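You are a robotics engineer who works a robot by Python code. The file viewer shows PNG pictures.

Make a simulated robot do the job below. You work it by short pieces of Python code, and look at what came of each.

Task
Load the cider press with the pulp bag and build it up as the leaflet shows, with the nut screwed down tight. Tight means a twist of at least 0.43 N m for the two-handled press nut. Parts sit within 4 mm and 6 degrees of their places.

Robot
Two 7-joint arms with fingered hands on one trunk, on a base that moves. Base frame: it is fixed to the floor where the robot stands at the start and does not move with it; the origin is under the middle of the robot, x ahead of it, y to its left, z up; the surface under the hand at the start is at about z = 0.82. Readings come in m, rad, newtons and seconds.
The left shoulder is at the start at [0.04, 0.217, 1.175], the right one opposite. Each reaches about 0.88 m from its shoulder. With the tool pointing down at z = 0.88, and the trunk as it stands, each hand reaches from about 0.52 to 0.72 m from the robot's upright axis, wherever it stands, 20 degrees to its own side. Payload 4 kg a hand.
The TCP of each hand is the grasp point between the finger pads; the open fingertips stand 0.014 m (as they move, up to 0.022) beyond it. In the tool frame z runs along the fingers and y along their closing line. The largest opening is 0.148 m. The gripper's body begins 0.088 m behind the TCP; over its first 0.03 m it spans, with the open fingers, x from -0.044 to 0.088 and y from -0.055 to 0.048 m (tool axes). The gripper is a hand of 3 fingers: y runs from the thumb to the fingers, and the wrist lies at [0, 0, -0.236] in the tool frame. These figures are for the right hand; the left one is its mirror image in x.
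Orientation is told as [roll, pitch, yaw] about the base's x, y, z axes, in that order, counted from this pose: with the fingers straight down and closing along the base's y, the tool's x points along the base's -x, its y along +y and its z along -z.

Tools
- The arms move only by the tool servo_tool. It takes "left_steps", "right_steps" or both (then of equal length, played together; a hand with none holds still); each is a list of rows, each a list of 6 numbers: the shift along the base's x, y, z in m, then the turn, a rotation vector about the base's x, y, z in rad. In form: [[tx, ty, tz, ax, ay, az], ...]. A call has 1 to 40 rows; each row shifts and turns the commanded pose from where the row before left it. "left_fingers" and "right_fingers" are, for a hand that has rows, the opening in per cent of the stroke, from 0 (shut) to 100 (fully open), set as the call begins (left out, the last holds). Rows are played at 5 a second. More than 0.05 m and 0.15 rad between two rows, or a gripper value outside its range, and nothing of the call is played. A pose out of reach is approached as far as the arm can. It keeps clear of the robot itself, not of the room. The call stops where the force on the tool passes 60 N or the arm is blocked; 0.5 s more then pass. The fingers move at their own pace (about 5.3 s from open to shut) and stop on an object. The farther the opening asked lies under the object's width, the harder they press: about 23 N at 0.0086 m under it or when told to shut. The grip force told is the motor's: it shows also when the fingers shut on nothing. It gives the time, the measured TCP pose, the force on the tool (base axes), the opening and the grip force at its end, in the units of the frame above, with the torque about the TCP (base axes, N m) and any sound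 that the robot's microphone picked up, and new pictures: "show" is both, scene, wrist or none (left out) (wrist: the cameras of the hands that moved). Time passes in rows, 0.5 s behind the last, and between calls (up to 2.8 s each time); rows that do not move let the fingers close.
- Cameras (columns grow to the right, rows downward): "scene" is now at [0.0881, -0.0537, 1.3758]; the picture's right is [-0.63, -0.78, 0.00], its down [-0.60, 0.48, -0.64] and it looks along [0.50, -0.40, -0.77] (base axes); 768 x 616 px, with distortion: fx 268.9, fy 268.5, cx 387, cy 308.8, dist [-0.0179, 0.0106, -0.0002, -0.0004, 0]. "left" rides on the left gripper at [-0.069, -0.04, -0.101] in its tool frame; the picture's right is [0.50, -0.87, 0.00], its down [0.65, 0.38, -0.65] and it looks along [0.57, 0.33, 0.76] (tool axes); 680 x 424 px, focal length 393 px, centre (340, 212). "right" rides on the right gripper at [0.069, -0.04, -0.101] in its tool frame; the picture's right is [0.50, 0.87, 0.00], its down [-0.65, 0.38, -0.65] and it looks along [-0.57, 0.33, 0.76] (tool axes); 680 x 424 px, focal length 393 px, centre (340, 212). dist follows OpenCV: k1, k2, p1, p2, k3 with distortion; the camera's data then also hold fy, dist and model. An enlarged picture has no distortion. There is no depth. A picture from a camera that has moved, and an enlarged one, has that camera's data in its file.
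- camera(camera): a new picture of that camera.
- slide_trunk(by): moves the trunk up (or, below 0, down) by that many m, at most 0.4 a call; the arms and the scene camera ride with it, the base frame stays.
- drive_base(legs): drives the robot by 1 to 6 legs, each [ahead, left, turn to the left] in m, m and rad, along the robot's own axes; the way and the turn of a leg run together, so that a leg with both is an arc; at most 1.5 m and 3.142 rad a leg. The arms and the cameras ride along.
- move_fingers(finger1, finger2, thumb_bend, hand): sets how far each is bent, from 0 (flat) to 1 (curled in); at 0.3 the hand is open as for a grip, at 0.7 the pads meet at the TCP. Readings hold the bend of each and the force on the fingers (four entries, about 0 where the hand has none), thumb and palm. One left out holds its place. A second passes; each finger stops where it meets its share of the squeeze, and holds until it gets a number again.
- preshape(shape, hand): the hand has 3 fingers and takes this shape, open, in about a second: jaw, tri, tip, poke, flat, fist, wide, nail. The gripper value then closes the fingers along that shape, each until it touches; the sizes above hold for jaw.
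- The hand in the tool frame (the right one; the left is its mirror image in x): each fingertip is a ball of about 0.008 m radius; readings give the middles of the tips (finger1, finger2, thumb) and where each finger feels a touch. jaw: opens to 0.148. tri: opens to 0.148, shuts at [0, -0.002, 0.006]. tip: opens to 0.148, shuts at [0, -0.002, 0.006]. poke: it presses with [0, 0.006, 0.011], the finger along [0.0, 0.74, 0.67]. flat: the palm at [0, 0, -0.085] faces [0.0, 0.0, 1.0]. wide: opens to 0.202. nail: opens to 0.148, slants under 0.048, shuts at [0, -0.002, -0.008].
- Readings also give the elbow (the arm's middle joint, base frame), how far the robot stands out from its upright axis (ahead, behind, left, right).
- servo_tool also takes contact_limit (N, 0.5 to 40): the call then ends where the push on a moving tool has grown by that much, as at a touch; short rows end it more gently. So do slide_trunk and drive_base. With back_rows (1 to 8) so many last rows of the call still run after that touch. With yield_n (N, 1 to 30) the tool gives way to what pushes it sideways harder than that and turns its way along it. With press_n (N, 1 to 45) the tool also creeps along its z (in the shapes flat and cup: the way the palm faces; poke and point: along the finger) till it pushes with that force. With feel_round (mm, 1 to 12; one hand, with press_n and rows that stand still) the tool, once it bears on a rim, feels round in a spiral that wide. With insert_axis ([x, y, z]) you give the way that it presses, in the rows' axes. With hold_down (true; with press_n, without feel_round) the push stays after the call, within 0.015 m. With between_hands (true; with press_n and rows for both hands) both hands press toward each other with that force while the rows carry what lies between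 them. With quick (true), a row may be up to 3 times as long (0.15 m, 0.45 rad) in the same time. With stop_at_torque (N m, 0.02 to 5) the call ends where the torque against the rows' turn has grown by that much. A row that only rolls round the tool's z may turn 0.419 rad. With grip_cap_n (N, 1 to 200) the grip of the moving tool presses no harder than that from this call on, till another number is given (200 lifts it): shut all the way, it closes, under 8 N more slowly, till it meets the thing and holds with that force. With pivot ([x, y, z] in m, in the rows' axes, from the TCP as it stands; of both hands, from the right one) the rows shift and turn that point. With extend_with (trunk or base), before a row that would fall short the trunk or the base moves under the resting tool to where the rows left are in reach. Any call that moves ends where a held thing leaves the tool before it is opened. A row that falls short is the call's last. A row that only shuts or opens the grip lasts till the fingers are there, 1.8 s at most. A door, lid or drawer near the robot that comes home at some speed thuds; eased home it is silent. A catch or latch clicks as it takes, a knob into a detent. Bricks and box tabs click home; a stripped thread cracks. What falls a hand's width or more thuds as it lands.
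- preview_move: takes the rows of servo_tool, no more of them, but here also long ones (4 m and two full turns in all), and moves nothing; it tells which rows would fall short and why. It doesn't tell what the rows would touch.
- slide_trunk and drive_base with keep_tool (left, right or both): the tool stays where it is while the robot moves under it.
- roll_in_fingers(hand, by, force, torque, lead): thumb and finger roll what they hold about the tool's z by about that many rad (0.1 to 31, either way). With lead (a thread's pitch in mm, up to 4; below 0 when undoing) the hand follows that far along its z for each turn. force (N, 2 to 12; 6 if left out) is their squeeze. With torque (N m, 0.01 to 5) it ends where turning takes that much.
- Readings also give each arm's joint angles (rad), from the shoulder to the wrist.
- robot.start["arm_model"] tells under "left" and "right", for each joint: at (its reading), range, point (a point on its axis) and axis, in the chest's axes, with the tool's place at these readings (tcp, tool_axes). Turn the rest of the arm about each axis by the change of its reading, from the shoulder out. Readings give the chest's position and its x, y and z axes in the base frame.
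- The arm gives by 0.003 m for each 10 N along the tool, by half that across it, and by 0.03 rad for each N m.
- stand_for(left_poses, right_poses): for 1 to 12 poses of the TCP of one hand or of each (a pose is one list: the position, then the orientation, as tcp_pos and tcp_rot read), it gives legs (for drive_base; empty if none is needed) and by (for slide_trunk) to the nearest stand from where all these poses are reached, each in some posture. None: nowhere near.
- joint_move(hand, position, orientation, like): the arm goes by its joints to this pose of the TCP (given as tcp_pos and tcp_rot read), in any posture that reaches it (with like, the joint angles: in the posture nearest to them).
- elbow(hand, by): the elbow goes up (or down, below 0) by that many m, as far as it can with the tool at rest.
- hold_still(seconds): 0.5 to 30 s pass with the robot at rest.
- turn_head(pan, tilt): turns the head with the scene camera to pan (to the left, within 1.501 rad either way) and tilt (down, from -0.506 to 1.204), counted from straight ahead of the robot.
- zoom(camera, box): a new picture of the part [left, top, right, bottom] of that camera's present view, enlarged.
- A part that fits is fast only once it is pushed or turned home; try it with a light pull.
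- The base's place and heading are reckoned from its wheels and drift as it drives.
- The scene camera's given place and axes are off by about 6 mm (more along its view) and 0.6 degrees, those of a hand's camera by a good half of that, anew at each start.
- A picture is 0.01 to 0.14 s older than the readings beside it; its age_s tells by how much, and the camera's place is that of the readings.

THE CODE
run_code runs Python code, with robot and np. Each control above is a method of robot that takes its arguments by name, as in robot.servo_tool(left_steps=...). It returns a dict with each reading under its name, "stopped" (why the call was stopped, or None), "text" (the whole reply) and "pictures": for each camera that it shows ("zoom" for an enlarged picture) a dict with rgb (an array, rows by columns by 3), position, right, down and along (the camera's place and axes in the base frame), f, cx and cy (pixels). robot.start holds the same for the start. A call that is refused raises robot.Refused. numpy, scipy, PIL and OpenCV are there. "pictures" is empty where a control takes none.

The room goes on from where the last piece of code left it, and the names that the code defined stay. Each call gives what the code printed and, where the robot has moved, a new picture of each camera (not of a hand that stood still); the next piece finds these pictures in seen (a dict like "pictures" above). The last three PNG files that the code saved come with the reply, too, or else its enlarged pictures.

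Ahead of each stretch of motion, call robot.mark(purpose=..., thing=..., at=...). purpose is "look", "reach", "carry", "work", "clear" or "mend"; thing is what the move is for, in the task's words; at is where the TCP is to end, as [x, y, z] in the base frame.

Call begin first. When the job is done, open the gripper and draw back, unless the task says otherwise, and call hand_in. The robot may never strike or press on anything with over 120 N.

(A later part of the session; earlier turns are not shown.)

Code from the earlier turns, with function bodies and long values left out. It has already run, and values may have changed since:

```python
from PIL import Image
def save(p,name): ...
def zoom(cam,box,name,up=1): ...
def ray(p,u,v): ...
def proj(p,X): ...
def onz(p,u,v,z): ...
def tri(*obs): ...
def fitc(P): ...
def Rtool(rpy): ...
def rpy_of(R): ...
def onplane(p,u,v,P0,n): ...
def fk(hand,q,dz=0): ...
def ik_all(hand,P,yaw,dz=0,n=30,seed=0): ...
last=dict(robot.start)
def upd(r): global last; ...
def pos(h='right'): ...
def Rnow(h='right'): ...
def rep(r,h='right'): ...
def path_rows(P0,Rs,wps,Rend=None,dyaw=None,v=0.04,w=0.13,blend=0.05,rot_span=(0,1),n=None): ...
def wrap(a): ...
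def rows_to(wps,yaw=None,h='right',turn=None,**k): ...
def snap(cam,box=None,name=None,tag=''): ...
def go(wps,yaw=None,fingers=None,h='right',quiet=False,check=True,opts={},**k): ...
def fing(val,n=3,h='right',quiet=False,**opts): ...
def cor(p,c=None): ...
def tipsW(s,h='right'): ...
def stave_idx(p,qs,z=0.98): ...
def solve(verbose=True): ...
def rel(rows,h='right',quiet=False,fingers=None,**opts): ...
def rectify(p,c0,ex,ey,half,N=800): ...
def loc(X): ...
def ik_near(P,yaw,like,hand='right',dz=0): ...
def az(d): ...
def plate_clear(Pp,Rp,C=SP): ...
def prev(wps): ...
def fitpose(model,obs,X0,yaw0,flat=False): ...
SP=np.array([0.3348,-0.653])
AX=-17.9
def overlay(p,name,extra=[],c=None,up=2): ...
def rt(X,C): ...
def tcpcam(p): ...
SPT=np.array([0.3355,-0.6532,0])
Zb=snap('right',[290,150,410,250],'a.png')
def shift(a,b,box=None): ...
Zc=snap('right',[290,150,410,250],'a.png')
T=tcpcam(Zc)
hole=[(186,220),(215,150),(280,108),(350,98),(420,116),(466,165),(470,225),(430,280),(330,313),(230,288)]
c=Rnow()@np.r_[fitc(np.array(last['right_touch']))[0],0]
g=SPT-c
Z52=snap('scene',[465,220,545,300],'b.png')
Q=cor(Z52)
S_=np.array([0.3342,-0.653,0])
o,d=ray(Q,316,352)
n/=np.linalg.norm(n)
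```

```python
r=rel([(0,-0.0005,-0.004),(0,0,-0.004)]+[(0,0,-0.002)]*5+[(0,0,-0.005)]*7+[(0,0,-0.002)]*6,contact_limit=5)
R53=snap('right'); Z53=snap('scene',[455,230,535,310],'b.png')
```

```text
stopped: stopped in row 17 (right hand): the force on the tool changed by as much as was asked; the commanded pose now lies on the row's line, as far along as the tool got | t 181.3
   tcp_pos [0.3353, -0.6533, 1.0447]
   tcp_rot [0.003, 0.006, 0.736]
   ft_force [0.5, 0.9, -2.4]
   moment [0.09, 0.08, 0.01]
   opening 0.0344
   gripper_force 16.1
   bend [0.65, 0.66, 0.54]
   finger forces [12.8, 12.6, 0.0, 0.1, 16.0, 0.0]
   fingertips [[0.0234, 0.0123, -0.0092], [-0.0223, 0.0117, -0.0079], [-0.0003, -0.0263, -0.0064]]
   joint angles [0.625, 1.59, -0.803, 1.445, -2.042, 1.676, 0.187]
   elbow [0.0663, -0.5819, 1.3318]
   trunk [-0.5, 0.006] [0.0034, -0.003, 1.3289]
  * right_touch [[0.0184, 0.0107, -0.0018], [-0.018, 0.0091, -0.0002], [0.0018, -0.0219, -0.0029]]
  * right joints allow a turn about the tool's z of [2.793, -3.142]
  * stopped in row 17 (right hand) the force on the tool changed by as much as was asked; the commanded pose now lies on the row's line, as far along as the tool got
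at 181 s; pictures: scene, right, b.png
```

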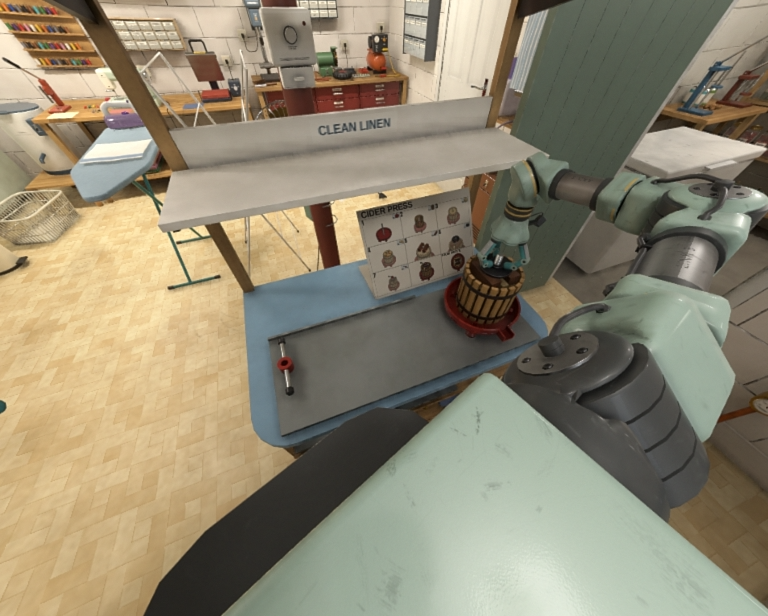

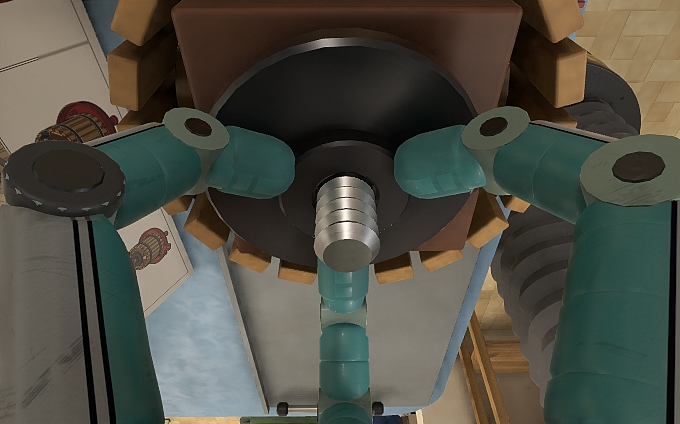

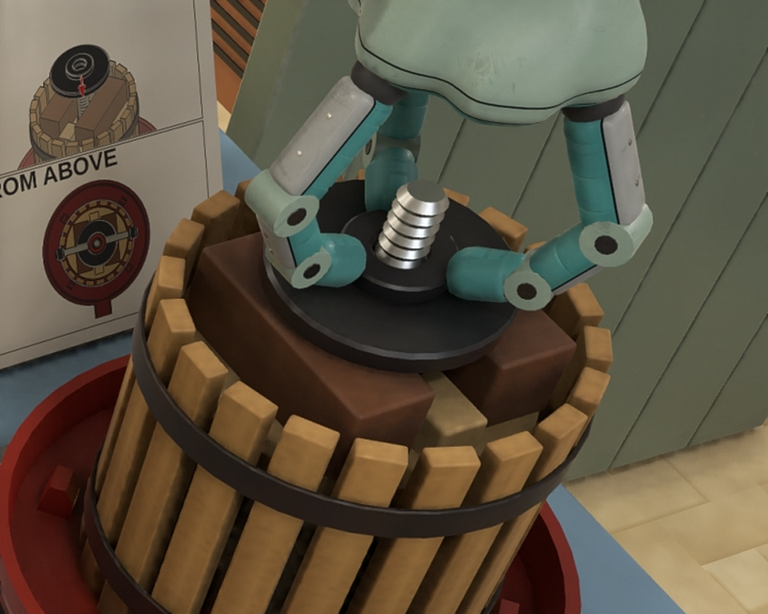

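```python
r=rel([(0,0,-0.0015)]*5,contact_limit=6)
robot.mark(purpose='clear',thing='washer',at=[0.335,-0.653,1.06])
r=rel([(0,0,0),(0,0,0),(0,0,0.001)],fingers=32.5)
R54=snap('right'); Z54=snap('scene',[455,230,535,310],'b.png')
```

```text
stopped: stopped in row 5 (right hand): the force on the tool changed by as much as was asked; the commanded pose now lies on the row's line, as far along as the tool got | t 183.0
   tcp_pos [0.3353, -0.6522, 1.0418]
   tcp_rot [0.01, 0.004, 0.736]
   ft_force [0.7, 0.6, -1.1]
   moment [0.05, 0.06, 0.04]
   opening 0.0343
   gripper_force 15.8
   bend [0.65, 0.66, 0.53]
   finger forces [13.8, 12.3, 0.0, 0.0, 13.7, 0.0]
   fingertips [[0.0235, 0.0131, -0.0077], [-0.0223, 0.0117, -0.0079], [-0.0002, -0.0251, -0.0078]]
   joint angles [0.623, 1.585, -0.801, 1.435, -2.042, 1.679, 0.176]
   elbow [0.0619, -0.5828, 1.3272]
   trunk [-0.5, 0.006] [0.0034, -0.0029, 1.3289]
  * right_touch [[0.0177, 0.0118, -0.0007], [-0.018, 0.0091, -0.0012], [0.0032, -0.0208, -0.0009]]
  * right joints allow a turn about the tool's z of [2.793, -3.142]
  * stopped in row 5 (right hand) the force on the tool changed by as much as was asked; the commanded pose now lies on the row's line, as far along as the tool got
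stopped: None | t 185.4
   tcp_pos [0.3359, -0.6527, 1.0427]
   tcp_rot [0.004, 0.004, 0.737]
   ft_force [0.7, -0.2, -0.6]
   moment [-0.02, 0.01, 0.01]
   opening 0.0483
   gripper_force 0.1
   bend [0.6, 0.61, 0.49]
   finger forces [0.0, 0.0, 0.0, 0.0, 0.0, 0.0]
   fingertips [[0.0283, 0.0159, -0.0075], [-0.0274, 0.0164, -0.0078], [0.0005, -0.0318, -0.0077]]
   joint angles [0.621, 1.587, -0.801, 1.44, -2.042, 1.674, 0.185]
   elbow [0.0652, -0.5828, 1.3291]
   trunk [-0.5, 0.006] [0.0045, -0.0016, 1.3286]
  * right joints allow a turn about the tool's z of [2.793, -3.142]
at 185 s; pictures: scene, right, b.png
```

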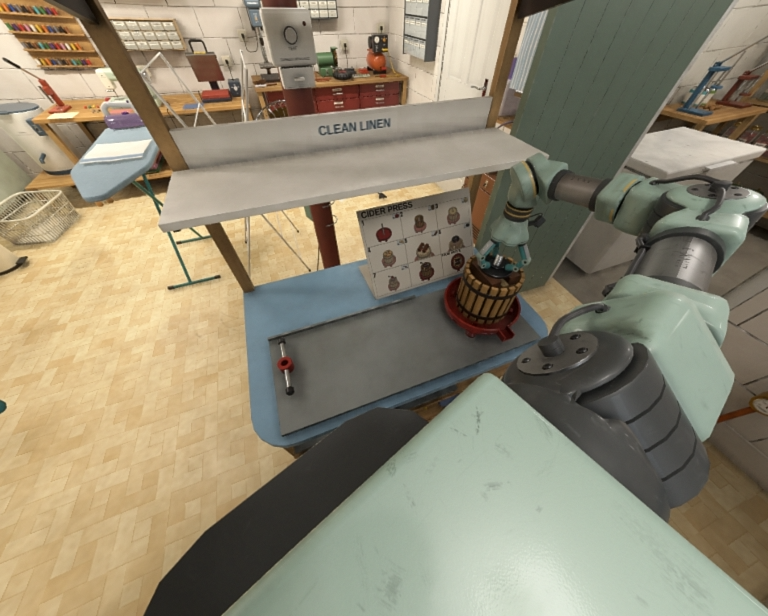

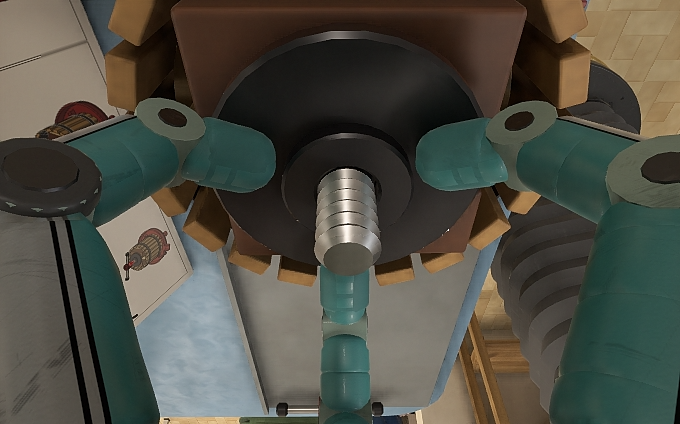

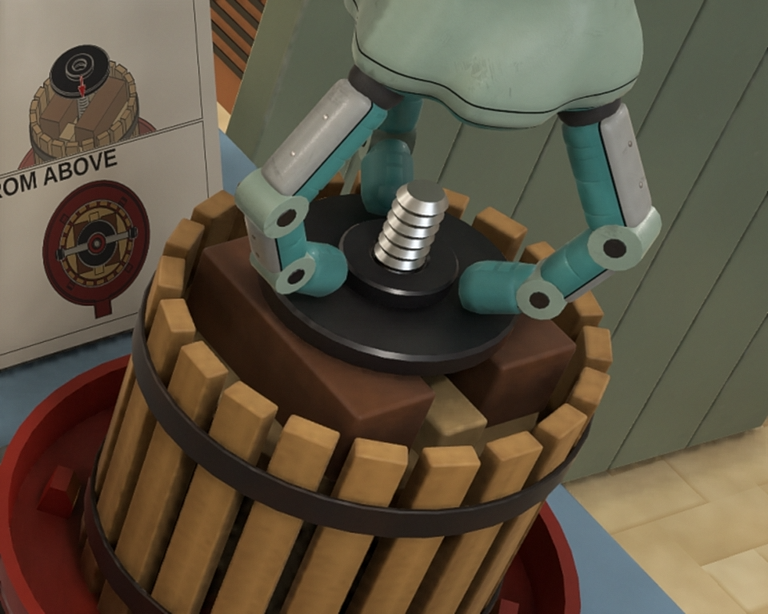

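```python
Ze=snap('right',[190,150,500,300]); Image.fromarray(np.clip(Ze['rgb']*1.8,0,255).astype(np.uint8)).resize((1360,848),Image.LANCZOS).save('a.png')
ZN=snap('scene',[262,330,316,400],'b.png')
```

```text
at 185 s; pictures: a.png, b.png
```

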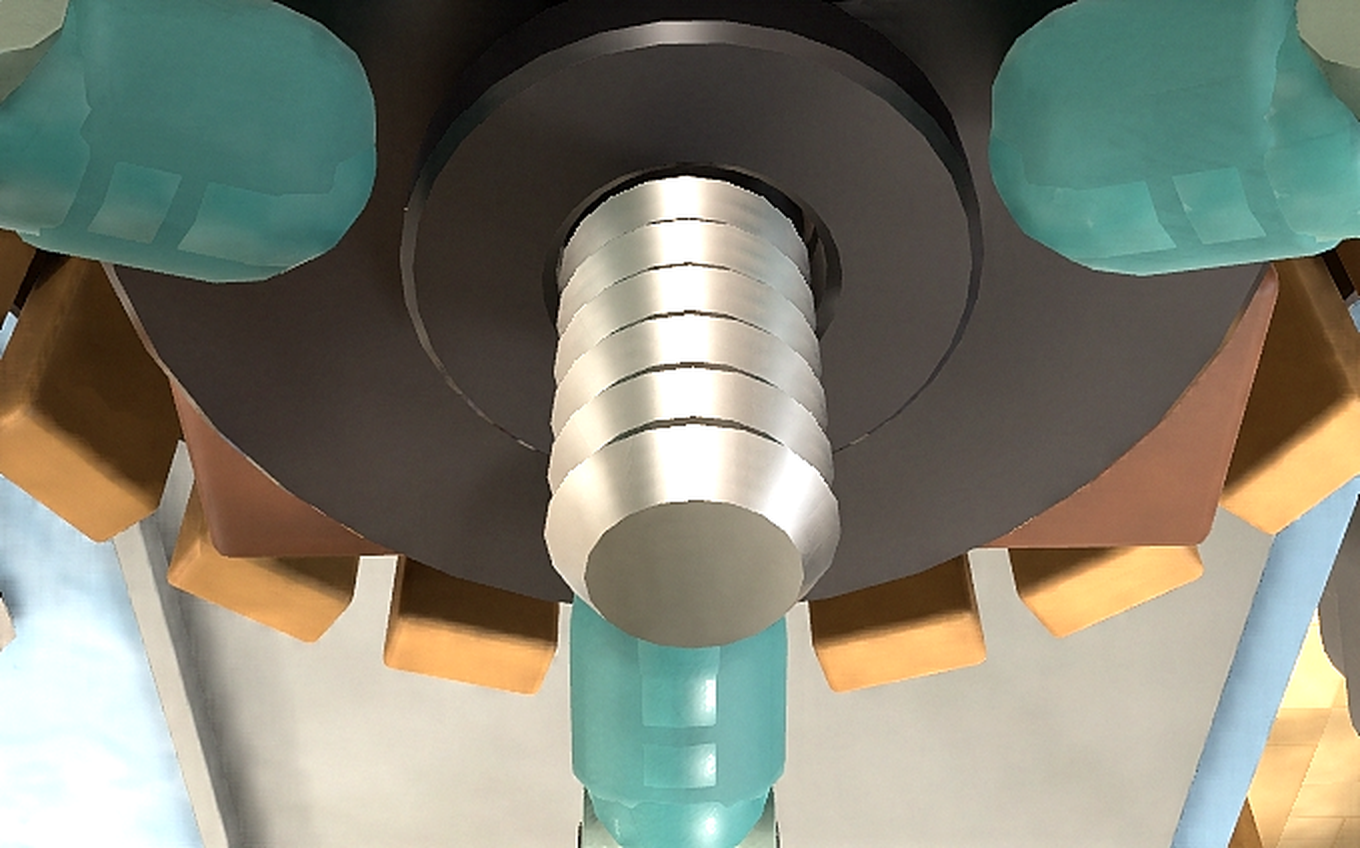

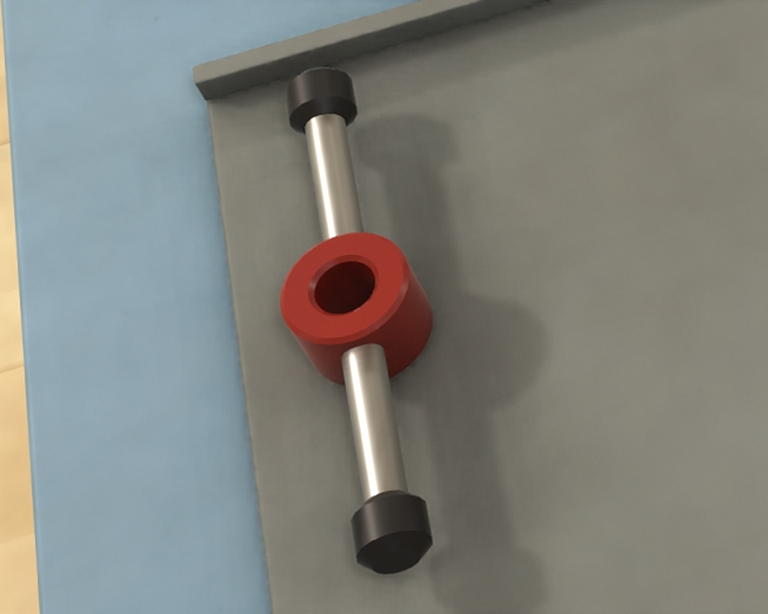

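```python
Q=cor(Ze)
for zs in [1.074,1.0763,1.078]:
    s=onz(Q,694/2,574/2,zs); print('sp',s,np.linalg.norm(onz(Q,585/2,574/2,zs)-onz(Q,804/2,574/2,zs)))
for zb in [1.044,1.046,1.048]:
    print('boss',zb,fitc([onz(Q,u/2,v/2,zb) for u,v in [(402,260),(425,160),(500,70),(690,20),(880,75),(960,160),(984,255),(955,350),(880,432),(510,437),(425,355)]]))
s=onz(Q,694/2,574/2,1.0763)
for z in [1.028,1.030,1.032]:
    a=rt(onz(Q,215/2,557/2,z),s); b=rt(onz(Q,1210/2,545/2,z),s); c=rt(onz(cor(R54),171,8,z),s); d=rt(onz(cor(R54),528,7,z),s)
    print(z,'b2',a,b,np.linalg.norm(a-b).round(4),'b1',c,d,np.linalg.norm(c-d).round(4))
# ring heights on the near side of the spindle
e=az(42+210)
print([onplane(Q,690/2,v/2,s+e*0.009,e)[2].round(4) for v in (425,367,314,265,220,178)])
Q=cor(ZN); N=onz(Q,344.5,287.5,0.8635); a=onz(Q,322,100,0.853); b=onz(Q,392,532,0.853); print(N,np.degrees(np.arctan2(*(a-b)[1::-1])),np.linalg.norm(a-b))
print(fitc([onz(Q,*q,0.8625) for q in [(281,302),(293,267),(325,240),(368,232),(400,250),(409,285),(390,322),(345,343),(305,338)]]))
print('sp tcp frame',s-tcpcam(Ze)+pos())
```

```text
sp [ 0.3331 -0.6513  1.074 ] 0.013238088376107125
sp [ 0.3324 -0.6537  1.0763] 0.012809969632474332
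sp [ 0.3319 -0.6555  1.078 ] 0.012493534039354479
boss 1.044 (array([ 0.333 , -0.6506]), np.float64(0.0215), 0.0002)
boss 1.046 (array([ 0.3326, -0.6521]), np.float64(0.0211), 0.00019)
boss 1.048 (array([ 0.3321, -0.6536]), np.float64(0.0206), 0.00019)
1.028 b2 [0.0457 0.0498] [-0.0521  0.0486] 0.0978 b1 [ 0.0477 -0.0476] [-0.0492 -0.0476] 0.0968
1.03 b2 [0.0449 0.0476] [-0.0512  0.0465] 0.0961 b1 [ 0.0469 -0.0481] [-0.0483 -0.0481] 0.0952
1.032 b2 [0.0442 0.0455] [-0.0502  0.0444] 0.0944 b1 [ 0.0461 -0.0486] [-0.0474 -0.0485] 0.0935
[np.float64(1.0732), np.float64(1.0682), np.float64(1.0632), np.float64(1.0583), np.float64(1.0535), np.float64(1.0486)]
[ 0.5449 -0.0645  0.8635] -18.251952975495175 0.16415582755202784
(array([ 0.5453, -0.0649]), np.float64(0.02), 0.00033)
sp tcp frame [ 0.3354 -0.6541  1.0747]
at 185 s; pictures: none, as the robot has not moved
```

```python
SPT=np.array([0.3355,-0.6535,0])
tip=SPT+az(AX)*(-0.0625)+az(AX+90)*0.020
g=tip-Rtool([0,0,np.radians(60)])@np.array([0.071,0.041,0])
robot.mark(purpose='clear',thing='washer',at=[0.336,-0.653,1.072])
r=rel([(0,0,0.007),(0,0,0.014),(0,0,0.008)],quiet=True)
robot.mark(purpose='mend',thing='second block',at=[float(g[0]),float(g[1]),1.032])
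r=upd(robot.preshape(shape='jaw',hand='right'))
r=go([(g[0],g[1],1.072),(g[0],g[1],1.047)],yaw=60,v=0.016,blend=0.018,rot_span=(0,0.8))
R55=snap('right'); Z55=snap('scene',[455,235,535,315],'b.png')
```

```text
stopped: None | t 189.8
   tcp_pos [0.3537, -0.5739, 1.0468]
   tcp_rot [-0.003, -0.001, 1.044]
   ft_force [0.5, 0.4, -0.6]
   moment [-0.01, 0.0, 0.03]
   opening 0.1477
   gripper_force 0.0
   bend [0.3, 0.3, 0.3]
   finger forces [0.1, 0.0, 0.0, 0.0, 0.0, 0.0]
   fingertips [[0.0711, 0.0402, 0.006], [-0.0708, 0.0408, 0.0059], [-0.0005, -0.082, 0.0056]]
   joint angles [0.621, 1.56, -0.757, 1.703, -2.124, 1.721, 0.14]
   elbow [0.0716, -0.5812, 1.3249]
   trunk [-0.5, 0.006] [0.0047, -0.0015, 1.3286]
  * right joints allow a turn about the tool's z of [2.793, -3.142]
at 190 s; pictures: scene, right, b.png
```

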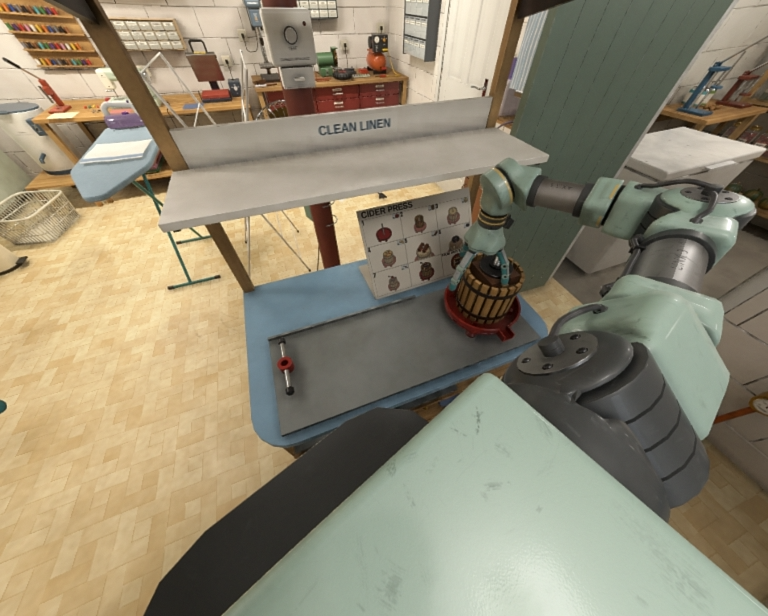

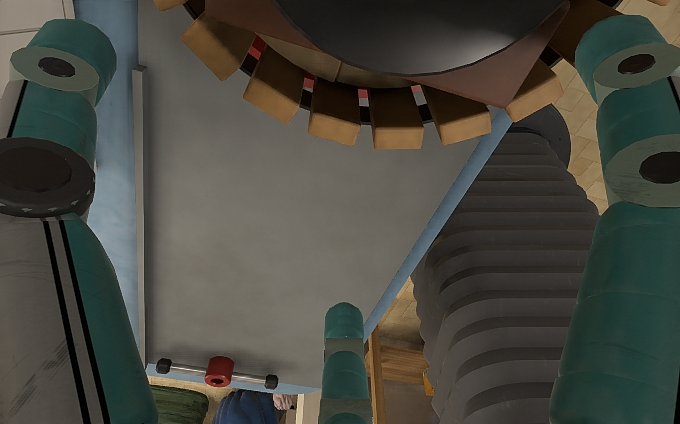

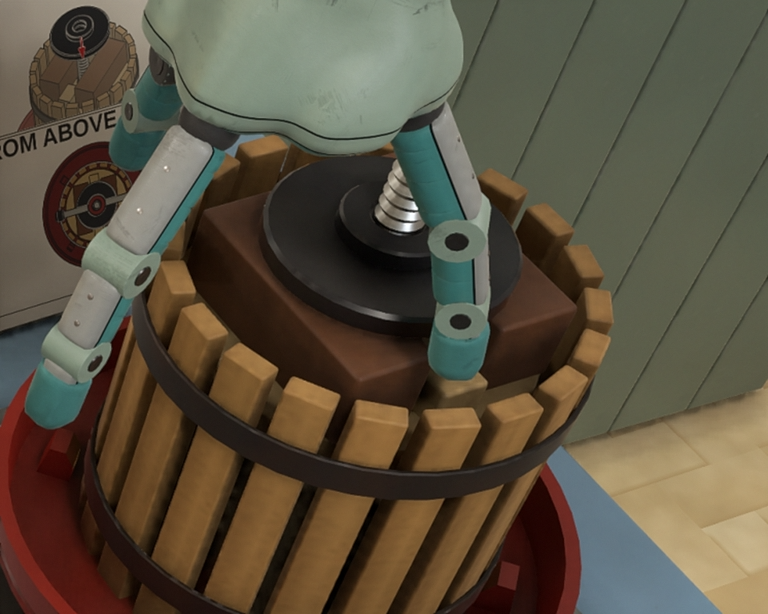

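```python
r=rel([(0,0,-0.003)]*3+[(0,0,-0.0016)]*3,contact_limit=2.5,quiet=True); print(r['right_tcp_pos'],r['right_finger forces'])
d=az(AX)*0.0018
if not r['stopped']: r=rel([tuple(d)]*4)
R56=snap('right'); Z56=snap('scene',[455,235,535,315],'b.png')
```

```text
[0.3521, -0.5741, 1.0346] [0.3, 0.1, 0.1, 0.0, 0.0, 0.0]
stopped: None | t 193.0
   tcp_pos [0.359, -0.5762, 1.0339]
   tcp_rot [-0.002, 0.0, 1.042]
   ft_force [-2.0, 0.2, 0.6]
   moment [-0.01, 0.02, -0.12]
   opening 0.1477
   gripper_force 0.1
   bend [0.29, 0.3, 0.3]
   finger forces [1.7, 0.0, 0.0, 0.0, 0.0, 0.0]
   fingertips [[0.0721, 0.0435, 0.0067], [-0.0708, 0.0408, 0.0059], [-0.0005, -0.082, 0.0056]]
   joint angles [0.614, 1.529, -0.763, 1.67, -2.142, 1.705, 0.14]
   elbow [0.0798, -0.5812, 1.3146]
   trunk [-0.5, 0.006] [0.0043, -0.0013, 1.3286]
  * right_touch [[0.0703, 0.0362, 0.0039], None, None]
  * right joints allow a turn about the tool's z of [2.793, -3.142]
at 193 s; pictures: scene, right, b.png
```

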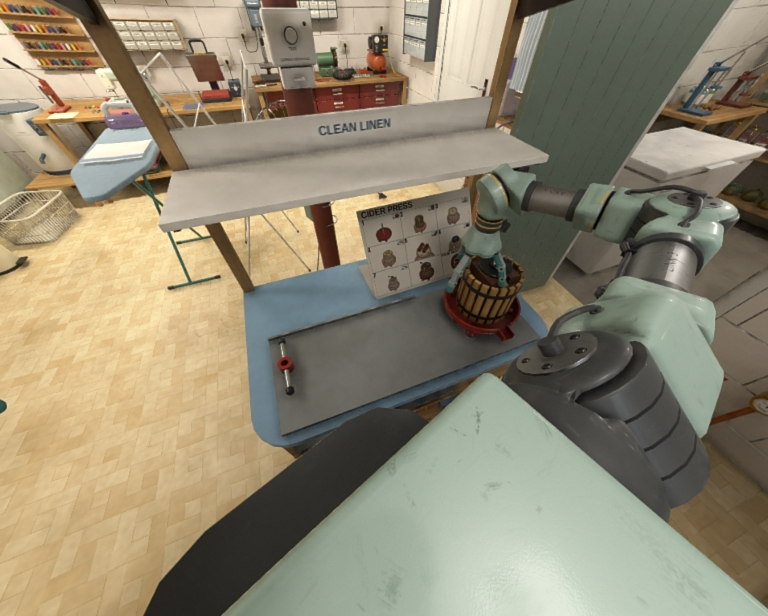

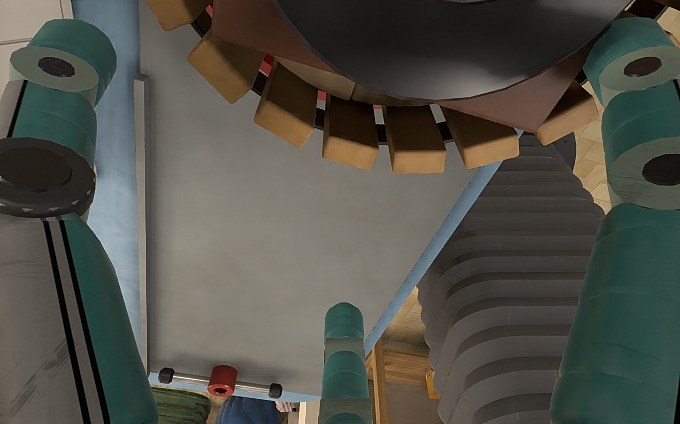

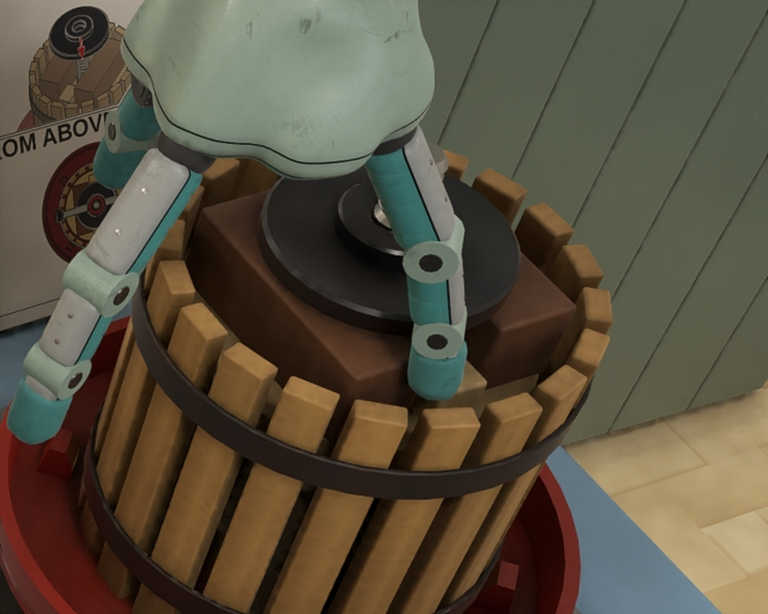

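```python
r=rel([tuple(az(AX)*0.0012)]*2)
R57=snap('right'); Z57=snap('scene',[455,235,535,315],'b.png')
for nm,box in [('stave',(440,390,560,470)),('near corner',(325,355,390,398)),('far corner',(196,196,245,250)),('block1',(520,280,580,345))]:
    try: print(nm,shift(Z55,Z57,box))
    except Exception as e: print(nm,'fail')
```

```text
stopped: None | t 193.7
   tcp_pos [0.3612, -0.575, 1.0336]
   tcp_rot [-0.002, 0.0, 1.042]
   ft_force [-2.1, 0.9, -1.4]
   moment [0.04, -0.02, -0.15]
   opening 0.1475
   gripper_force 0.1
   bend [0.3, 0.3, 0.3]
   finger forces [2.5, 0.1, 0.0, 0.0, 0.1, 0.0]
   fingertips [[0.0712, 0.0408, 0.0058], [-0.0708, 0.0408, 0.0059], [-0.0005, -0.082, 0.0056]]
   joint angles [0.62, 1.52, -0.761, 1.662, -2.15, 1.717, 0.131]
   elbow [0.0793, -0.5796, 1.3071]
   trunk [-0.5, 0.006] [0.0042, -0.0013, 1.3286]
  * right_touch [[0.0691, 0.0346, 0.0038], None, None]
  * right joints allow a turn about the tool's z of [2.793, -3.142]
stave (array([-0.7463, -0.4563], dtype=float32), 0.9867404709105115)
near corner (array([-9.1947, -6.2574], dtype=float32), 0.923513223636479)
far corner (array([-3.7462, -6.5297], dtype=float32), 0.954224451857225)
block1 (array([-1.1735, -0.5634], dtype=float32), 0.992691755009517)
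at 194 s; pictures: scene, b.png
```

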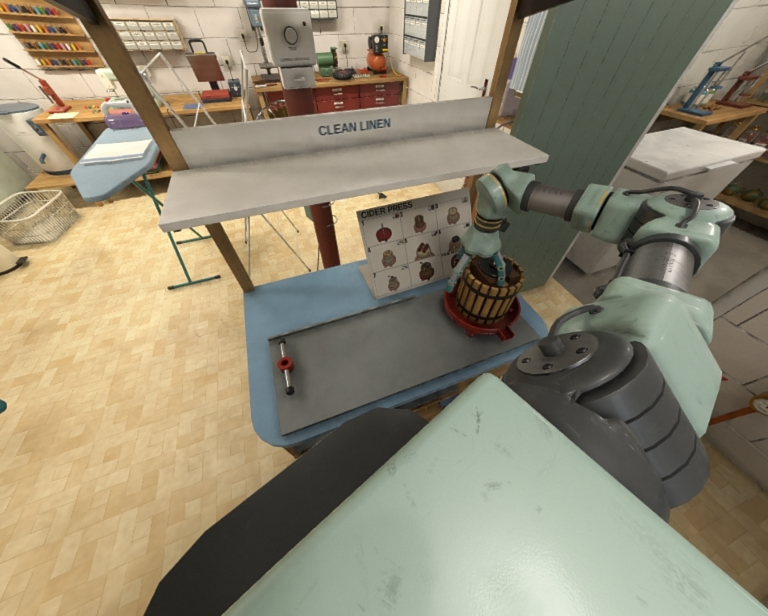

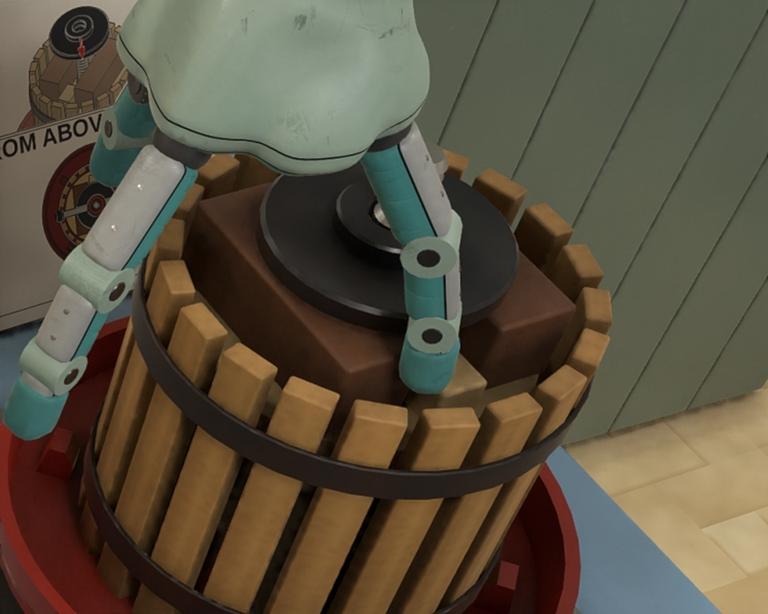

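```python
Q=cor(Z55)
print(rt(onz(Q,358-8.4,382-5.8,1.029),onz(Q,358,382,1.029)),rt(onz(Q,204-3,210-6,1.029),onz(Q,204,210,1.029)))
N=np.array([0.5455,-0.0645,0]); g=N+az(-108.2)*0.002; p0=pos()-az(AX)*0.003
robot.mark(purpose='reach',thing='press nut',at=[float(g[0]),float(g[1]),0.864])
r=go([(p0[0],p0[1],1.07)],v=0.018,quiet=True)
r=go([(0.375,-0.52,1.075),(0.46,-0.25,1.03),(g[0],g[1],0.97),(g[0],g[1],0.905)],yaw=161.8,v=0.028,rot_span=(0.1,0.88),blend=[0.03,0.08,0.04],fingers=45)
R58=snap('right'); Z58=snap('scene',[455,235,535,315],'b.png')
```

```text
[0.0034 0.001 ] [ 0.0033 -0.0008]
stopped: None | t 201.5
   tcp_pos [0.5453, -0.068, 0.9061]
   tcp_rot [-0.01, -0.004, 2.821]
   ft_force [0.5, 0.6, -0.5]
   moment [0.03, 0.03, -0.01]
   opening 0.0659
   gripper_force 0.1
   bend [0.52, 0.52, 0.52]
   finger forces [0.0, 0.0, 0.0, 0.0, 0.1, 0.0]
   fingertips [[0.0363, 0.0202, 0.0058], [-0.0353, 0.0196, 0.0058], [0.0001, -0.0415, 0.0056]]
   joint angles [1.143, 0.276, -1.435, 1.283, -2.508, 1.756, -0.792]
   elbow [0.3726, -0.285, 1.1842]
   trunk [-0.5, 0.006] [0.0065, 0.0032, 1.3279]
  * right joints allow a turn about the tool's z of [4.014, -2.443]
at 202 s; pictures: scene, right, b.png
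```

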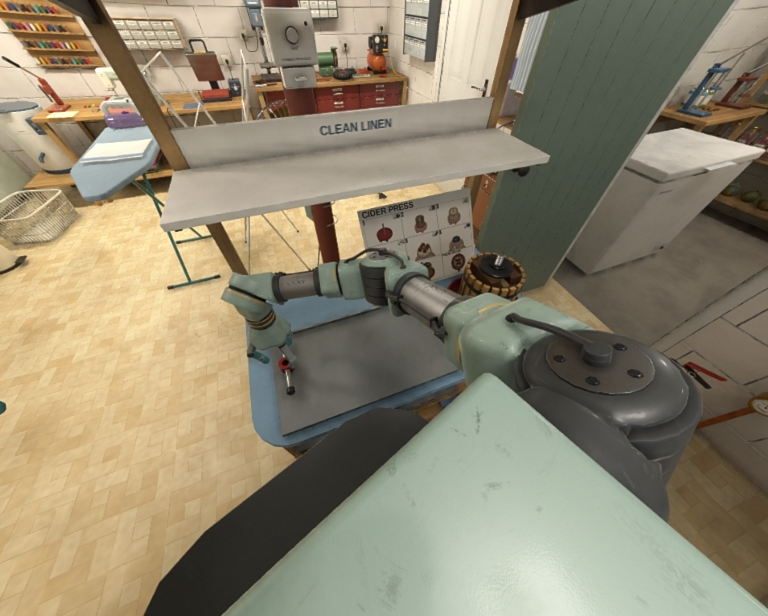

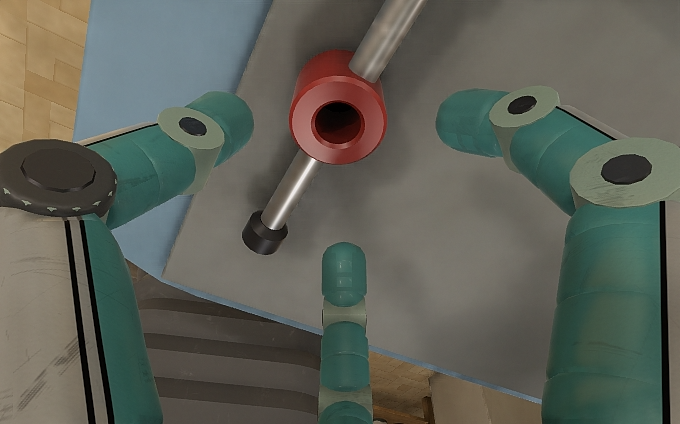

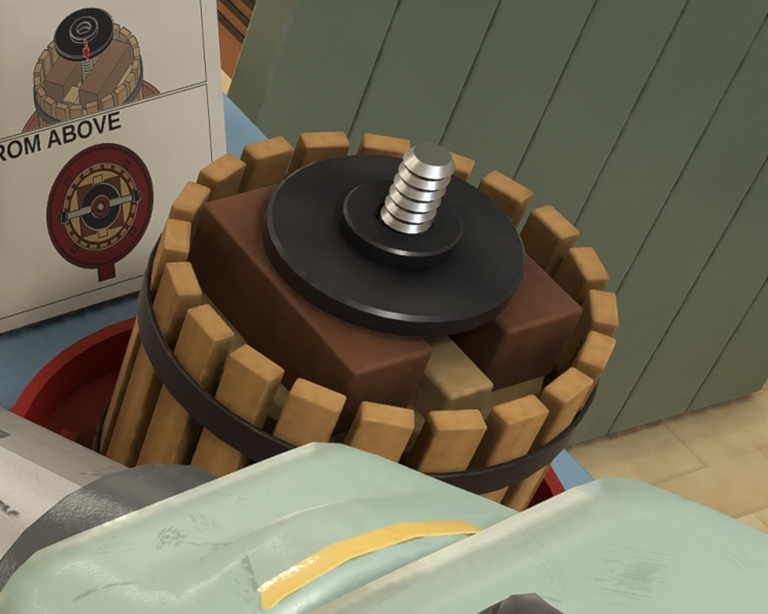

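```python
Q=cor(R58); T=tcpcam(R58)
for z in [0.861,0.8635,0.866]:
    c=fitc([onz(Q,*q,z) for q in [(290,120),(301,92),(335,75),(370,88),(386,120),(372,152),(340,164),(305,152)]]); print(z,c,onz(Q,338,122,z))
w=onz(Q,338,122,0.8635); d=w+az(-108.2)*0.0015-T; print(T,d)
assert np.linalg.norm(d[:2])<0.006
g=pos()+d
r=go([(g[0],g[1],0.88),(g[0],g[1],0.8637)],yaw=161.8,v=0.011,blend=0.01)
R59=snap('right')
```

```text
0.861 (array([ 0.546 , -0.0664]), np.float64(0.0197), 0.0002) [ 0.5467 -0.0663  0.861 ]
0.8635 (array([ 0.5473, -0.0662]), np.float64(0.0194), 0.0002) [ 0.548  -0.0661  0.8635]
0.866 (array([ 0.5486, -0.066 ]), np.float64(0.0191), 0.00019) [ 0.5493 -0.0659  0.866 ]
[ 0.5475 -0.0692  0.906 ] [-0.      0.0016 -0.0425]
stopped: None | t 203.3
   tcp_pos [0.5437, -0.0675, 0.8632]
   tcp_rot [0.004, -0.003, 2.828]
   ft_force [0.3, 0.0, -0.7]
   moment [0.0, 0.0, -0.02]
   opening 0.0659
   gripper_force 0.0
   bend [0.52, 0.52, 0.52]
   finger forces [0.1, 0.1, 0.0, 0.1, 0.0, 0.0]
   fingertips [[0.0363, 0.0202, 0.0058], [-0.0353, 0.0196, 0.0058], [0.0001, -0.0415, 0.0056]]
   joint angles [1.084, 0.234, -1.45, 1.176, -2.519, 1.674, -0.81]
   elbow [0.3598, -0.2716, 1.1669]
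   trunk [-0.5, 0.006] [0.0064, 0.0033, 1.3279]
  * right joints allow a turn about the tool's z of [4.014, -2.443]
at 203 s; pictures: scene, right
```

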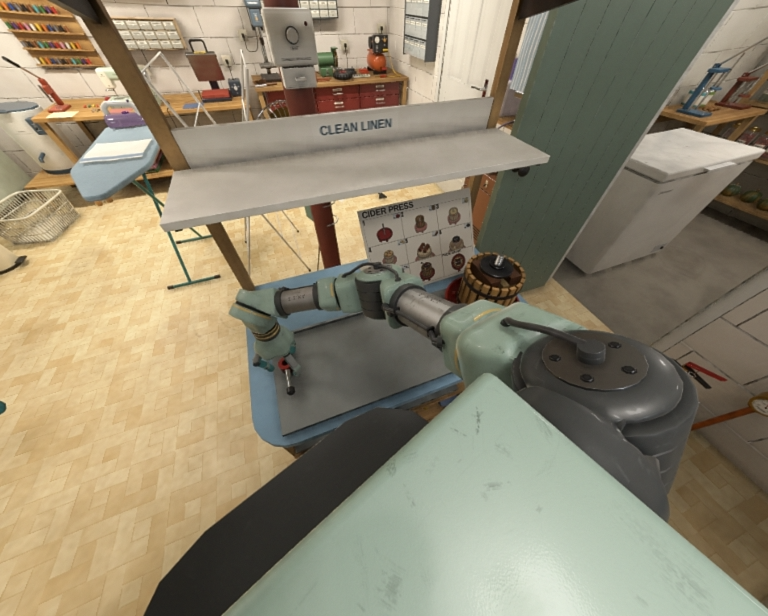

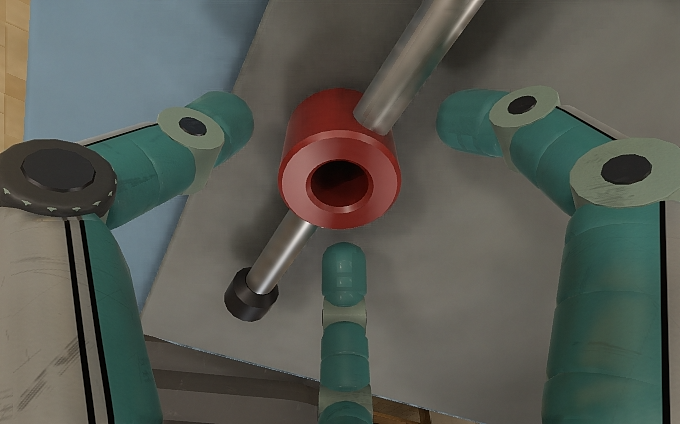

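```python
r=fing(15,n=3,grip_cap_n=16)
R60=snap('right')
```

```text
stopped: None | t 205.3
   tcp_pos [0.5454, -0.0665, 0.863]
   tcp_rot [0.004, -0.003, 2.83]
   ft_force [-0.5, 1.0, -1.2]
   moment [-0.02, -0.02, 0.0]
   opening 0.0395
   gripper_force 11.1
   bend [0.61, 0.61, 0.59]
   finger forces [8.2, 6.9, 0.0, 0.0, 8.6, 0.0]
   fingertips [[0.0219, 0.0126, 0.0052], [-0.0208, 0.0123, 0.0046], [0.0006, -0.0268, 0.0045]]
   joint angles [1.084, 0.234, -1.452, 1.178, -2.52, 1.674, -0.808]
   elbow [0.3598, -0.2716, 1.1669]
   trunk [-0.5, 0.006] [0.007, 0.0032, 1.3279]
  * left_mean force [0.02, -0.1, 0.05]
  * right_mean force [0.06, 0.06, 0.18]
  * right_touch [[0.0173, 0.0094, 0.0057], [-0.0169, 0.0087, 0.0055], [-0.0003, -0.0204, 0.0045]]
  * right joints allow a turn about the tool's z of [4.014, -2.443]
at 205 s; pictures: scene, right
```

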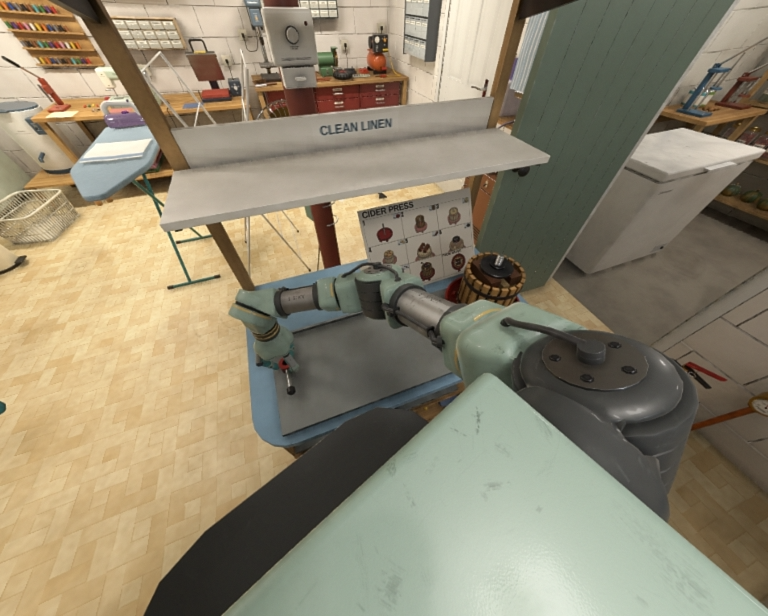

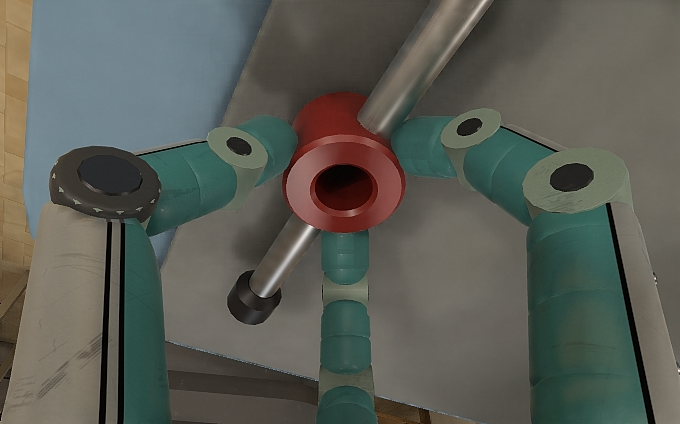

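```python
robot.mark(purpose='carry',thing='press nut',at=[0.3355,-0.6535,1.103])
r=rel([(0,0,0.001),(0,0,0.002),(0,0,0.004),(-0.001,0,0.006),(-0.001,0,0.006)])
assert r['stopped'] is None and np.array(r['right_touch'])[:,2].max()<0.009
r=go([(0.53,-0.07,0.98),(0.40,-0.36,1.125),(SPT[0],SPT[1]+0.02,1.125),(SPT[0],SPT[1],1.12)],yaw=200,v=0.023,blend=[0.08,0.1,0.01],rot_span=(0.1,0.9))
R61=snap('right'); Z61=snap('scene',[465,215,545,295],'b.png')
```

```text
stopped: None | t 207.5
   tcp_pos [0.5428, -0.066, 0.8842]
   tcp_rot [0.004, -0.003, 2.83]
   ft_force [-0.3, -0.4, -2.9]
   moment [0.01, 0.01, -0.01]
   opening 0.0395
   gripper_force 16.3
   bend [0.61, 0.62, 0.59]
   finger forces [11.7, 10.0, 0.1, 0.0, 12.9, 0.0]
   fingertips [[0.0219, 0.0118, 0.0059], [-0.0211, 0.0118, 0.0038], [0.0006, -0.0268, 0.0045]]
   joint angles [1.119, 0.257, -1.457, 1.241, -2.51, 1.714, -0.791]
   elbow [0.3693, -0.2799, 1.1729]
   trunk [-0.5, 0.006] [0.007, 0.0032, 1.3279]
  * right_touch [[0.0181, 0.0093, 0.0053], [-0.0164, 0.009, 0.0043], [0.0014, -0.0203, 0.0051]]
  * right joints allow a turn about the tool's z of [4.014, -2.443]
stopped: None | t 215.6
   tcp_pos [0.3363, -0.6541, 1.1182]
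   tcp_rot [-0.003, 0.005, -2.795]
   ft_force [0.0, -0.1, -3.0]
   moment [0.0, -0.06, -0.02]
   opening 0.0405
   gripper_force 16.1
   bend [0.61, 0.62, 0.59]
   finger forces [12.2, 10.0, 0.0, 0.0, 15.0, 0.0]
   fingertips [[0.0218, 0.0107, 0.0041], [-0.021, 0.011, 0.0041], [0.0006, -0.0268, 0.0045]]
   joint angles [1.545, 1.593, -1.449, 1.443, -2.262, 2.04, -2.749]
   elbow [0.0596, -0.5811, 1.333]
   trunk [-0.5, 0.006] [0.0052, -0.0024, 1.3275]
  * right_touch [[0.0179, 0.0077, 0.0058], [-0.0169, 0.0091, 0.0045], [0.0002, -0.0218, 0.0046]]
  * right joints allow a turn about the tool's z of [5.76, -0.175]
at 216 s; pictures: scene, right, b.png
```

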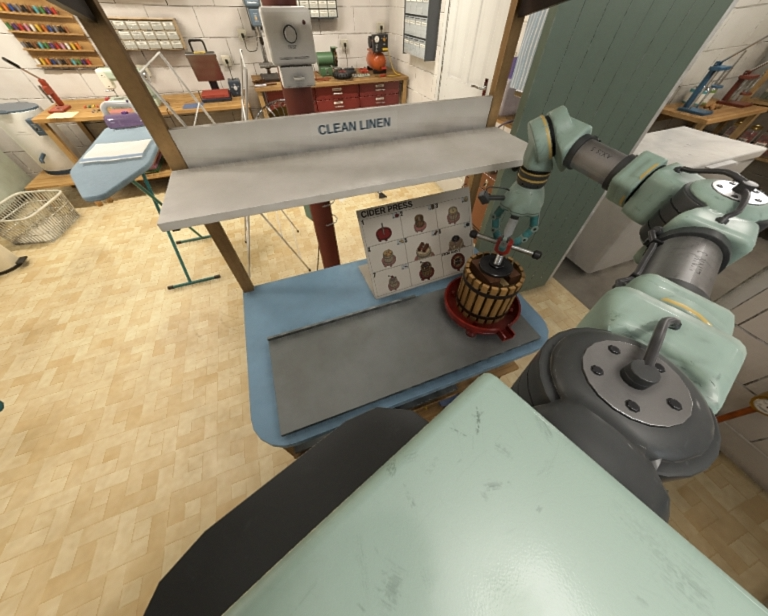

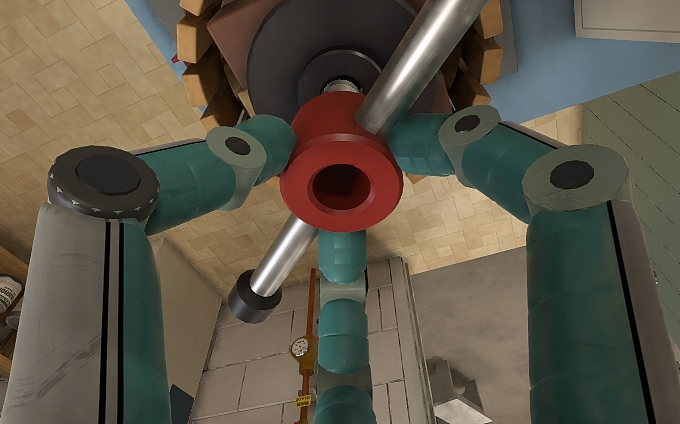

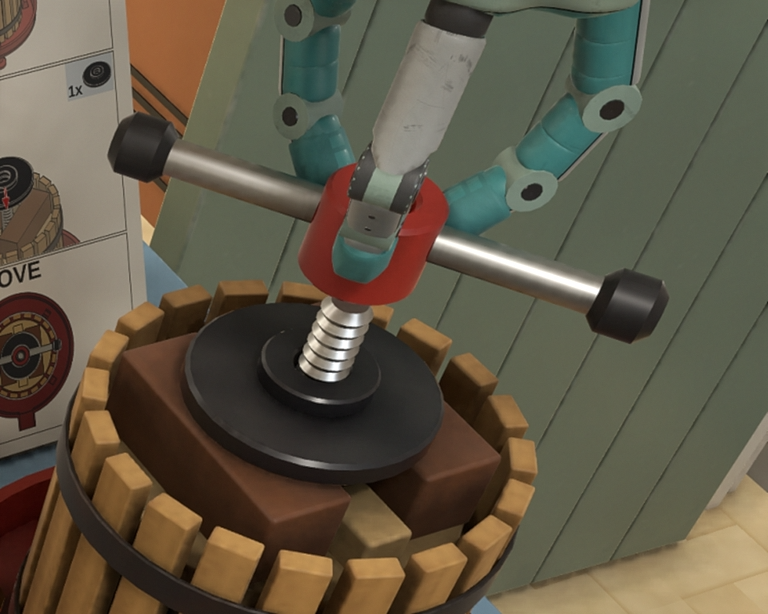

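```python
Zf=snap('right',[270,40,420,245],'a.png')
Q=cor(Z61)
o,d=ray(Q,346,312); n=np.array([-d[1],d[0],0]); n/=np.linalg.norm(n); print('n',n)
for nm,q,z in [('sp',(346,315),1.072),('sp low',(325,366),1.047),('nut bottom',(358.5,265),1.089),('nut top',(386,196),1.118)]:
    X=onz(Q,*q,z); print(nm,X,round((X-o)@n,4))
a=onplane(Q,143,147,np.r_[SP,1.1],az(110)); b=onplane(Q,629,305,np.r_[SP,1.1],az(110)); print(a,b)
```

```text
n [0.9254 0.379  0.    ]
sp [ 0.333  -0.6512  1.072 ] -0.0004
sp low [ 0.3338 -0.6535  1.047 ] -0.0005
nut bottom [ 0.3374 -0.6553  1.089 ] 0.0022
nut top [ 0.3375 -0.6544  1.118 ] 0.0025
[ 0.4133 -0.6244  1.1095] [ 0.2587 -0.6807  1.108 ]
at 216 s; pictures: a.png
```

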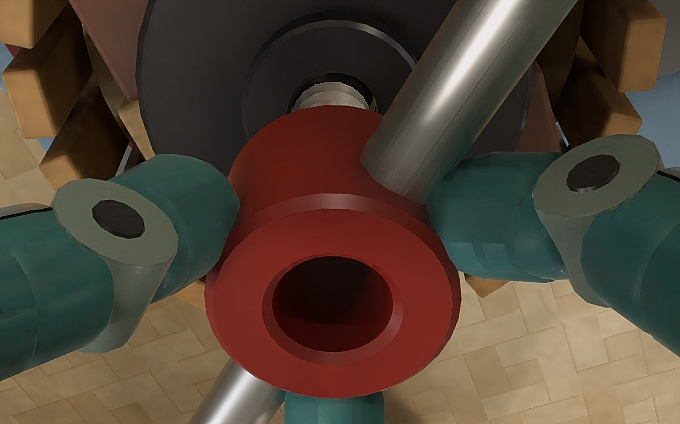

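```python
Q=cor(Zf); T=tcpcam(Zf); print('T',T,pos())
for dz in [-0.002,0,0.002]:
    z=T[2]+dz; print('nut top',z,onz(Q,332.5,307,z),fitc([onz(Q,*q,z-0.0015) for q in [(205,300),(222,245),(270,207),(335,193),(400,208),(445,250),(461,300),(440,355),(390,388),(330,398),(270,385),(222,348)]]))
print('nut bottom',fitc([onz(Q,*q,T[2]-0.029) for q in [(232,170),(250,138),(285,113),(330,104),(378,113)]]))
for z in [1.044,1.046,1.048]:
    print('boss',z,fitc([onz(Q,*q,z) for q in [(240,100),(252,58),(285,27),(335,15),(385,28),(412,55),(247,135)]]),'spindle',onz(Q,332,82,z)+az(230)*0.009)
print('disc',fitc([onz(Q,*q,1.038) for q in [(146,10),(135,70),(140,115),(155,153),(532,95),(521,145),(533,65)]]))
```

```text
T [ 0.34   -0.6536  1.1201] [ 0.3363 -0.6541  1.1182]
nut top 1.1181446946198854 [ 0.3375 -0.6538  1.1181] (array([ 0.337 , -0.6546]), np.float64(0.0204), 0.00016)
nut top 1.1201446946198854 [ 0.3385 -0.6526  1.1201] (array([ 0.3379, -0.6535]), np.float64(0.02), 0.00016)
nut top 1.1221446946198854 [ 0.3395 -0.6515  1.1221] (array([ 0.3389, -0.6523]), np.float64(0.0196), 0.00015)
nut bottom (array([ 0.3395, -0.6512]), np.float64(0.0187), 6e-05)
boss 1.044 (array([ 0.338 , -0.6537]), np.float64(0.0211), 0.00015) spindle [ 0.3362 -0.6556  1.044 ]
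boss 1.046 (array([ 0.3386, -0.6531]), np.float64(0.0209), 0.00014) spindle [ 0.3367 -0.6549  1.046 ]
boss 1.048 (array([ 0.3391, -0.6524]), np.float64(0.0206), 0.00014) spindle [ 0.3372 -0.6543  1.048 ]
disc (array([ 0.3377, -0.6546]), np.float64(0.046), 0.00024)
at 216 s; pictures: none, as the robot has not moved
```

```python
r=rel([(-0.0008,-0.001,-0.003)]*2+[(0,0,-0.002)]*2+[(0,0,-0.0015)]*10,contact_limit=6)
R62=snap('right'); Z62=snap('scene',[465,215,545,295],'b.png')
```

```text
stopped: stopped in row 13 (right hand): the force on the tool changed by as much as was asked; the commanded pose now lies on the row's line, as far along as the tool got | t 218.6
   tcp_pos [0.3339, -0.6562, 1.1019]
   tcp_rot [-0.001, 0.004, -2.795]
   ft_force [0.1, -0.3, -1.4]
   moment [-0.04, -0.03, -0.02]
   opening 0.0406
   gripper_force 15.9
   bend [0.61, 0.62, 0.59]
   finger forces [12.2, 9.9, 0.0, 0.1, 14.9, 0.0]
   fingertips [[0.0226, 0.0113, 0.0045], [-0.021, 0.011, 0.0041], [0.0006, -0.0268, 0.0045]]
   joint angles [1.51, 1.599, -1.471, 1.443, -2.21, 1.955, -2.71]
   elbow [0.0607, -0.5811, 1.3306]
   trunk [-0.498, 0.007] [0.005, -0.0019, 1.3275]
  * right_touch [[0.0177, 0.0078, 0.0057], [-0.016, 0.0093, 0.0037], [0.0016, -0.0205, 0.0054]]
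  * right joints allow a turn about the tool's z of [5.585, -0.175]
  * stopped in row 13 (right hand) the force on the tool changed by as much as was asked; the commanded pose now lies on the row's line, as far along as the tool got
at 219 s; pictures: scene, right, b.png
```

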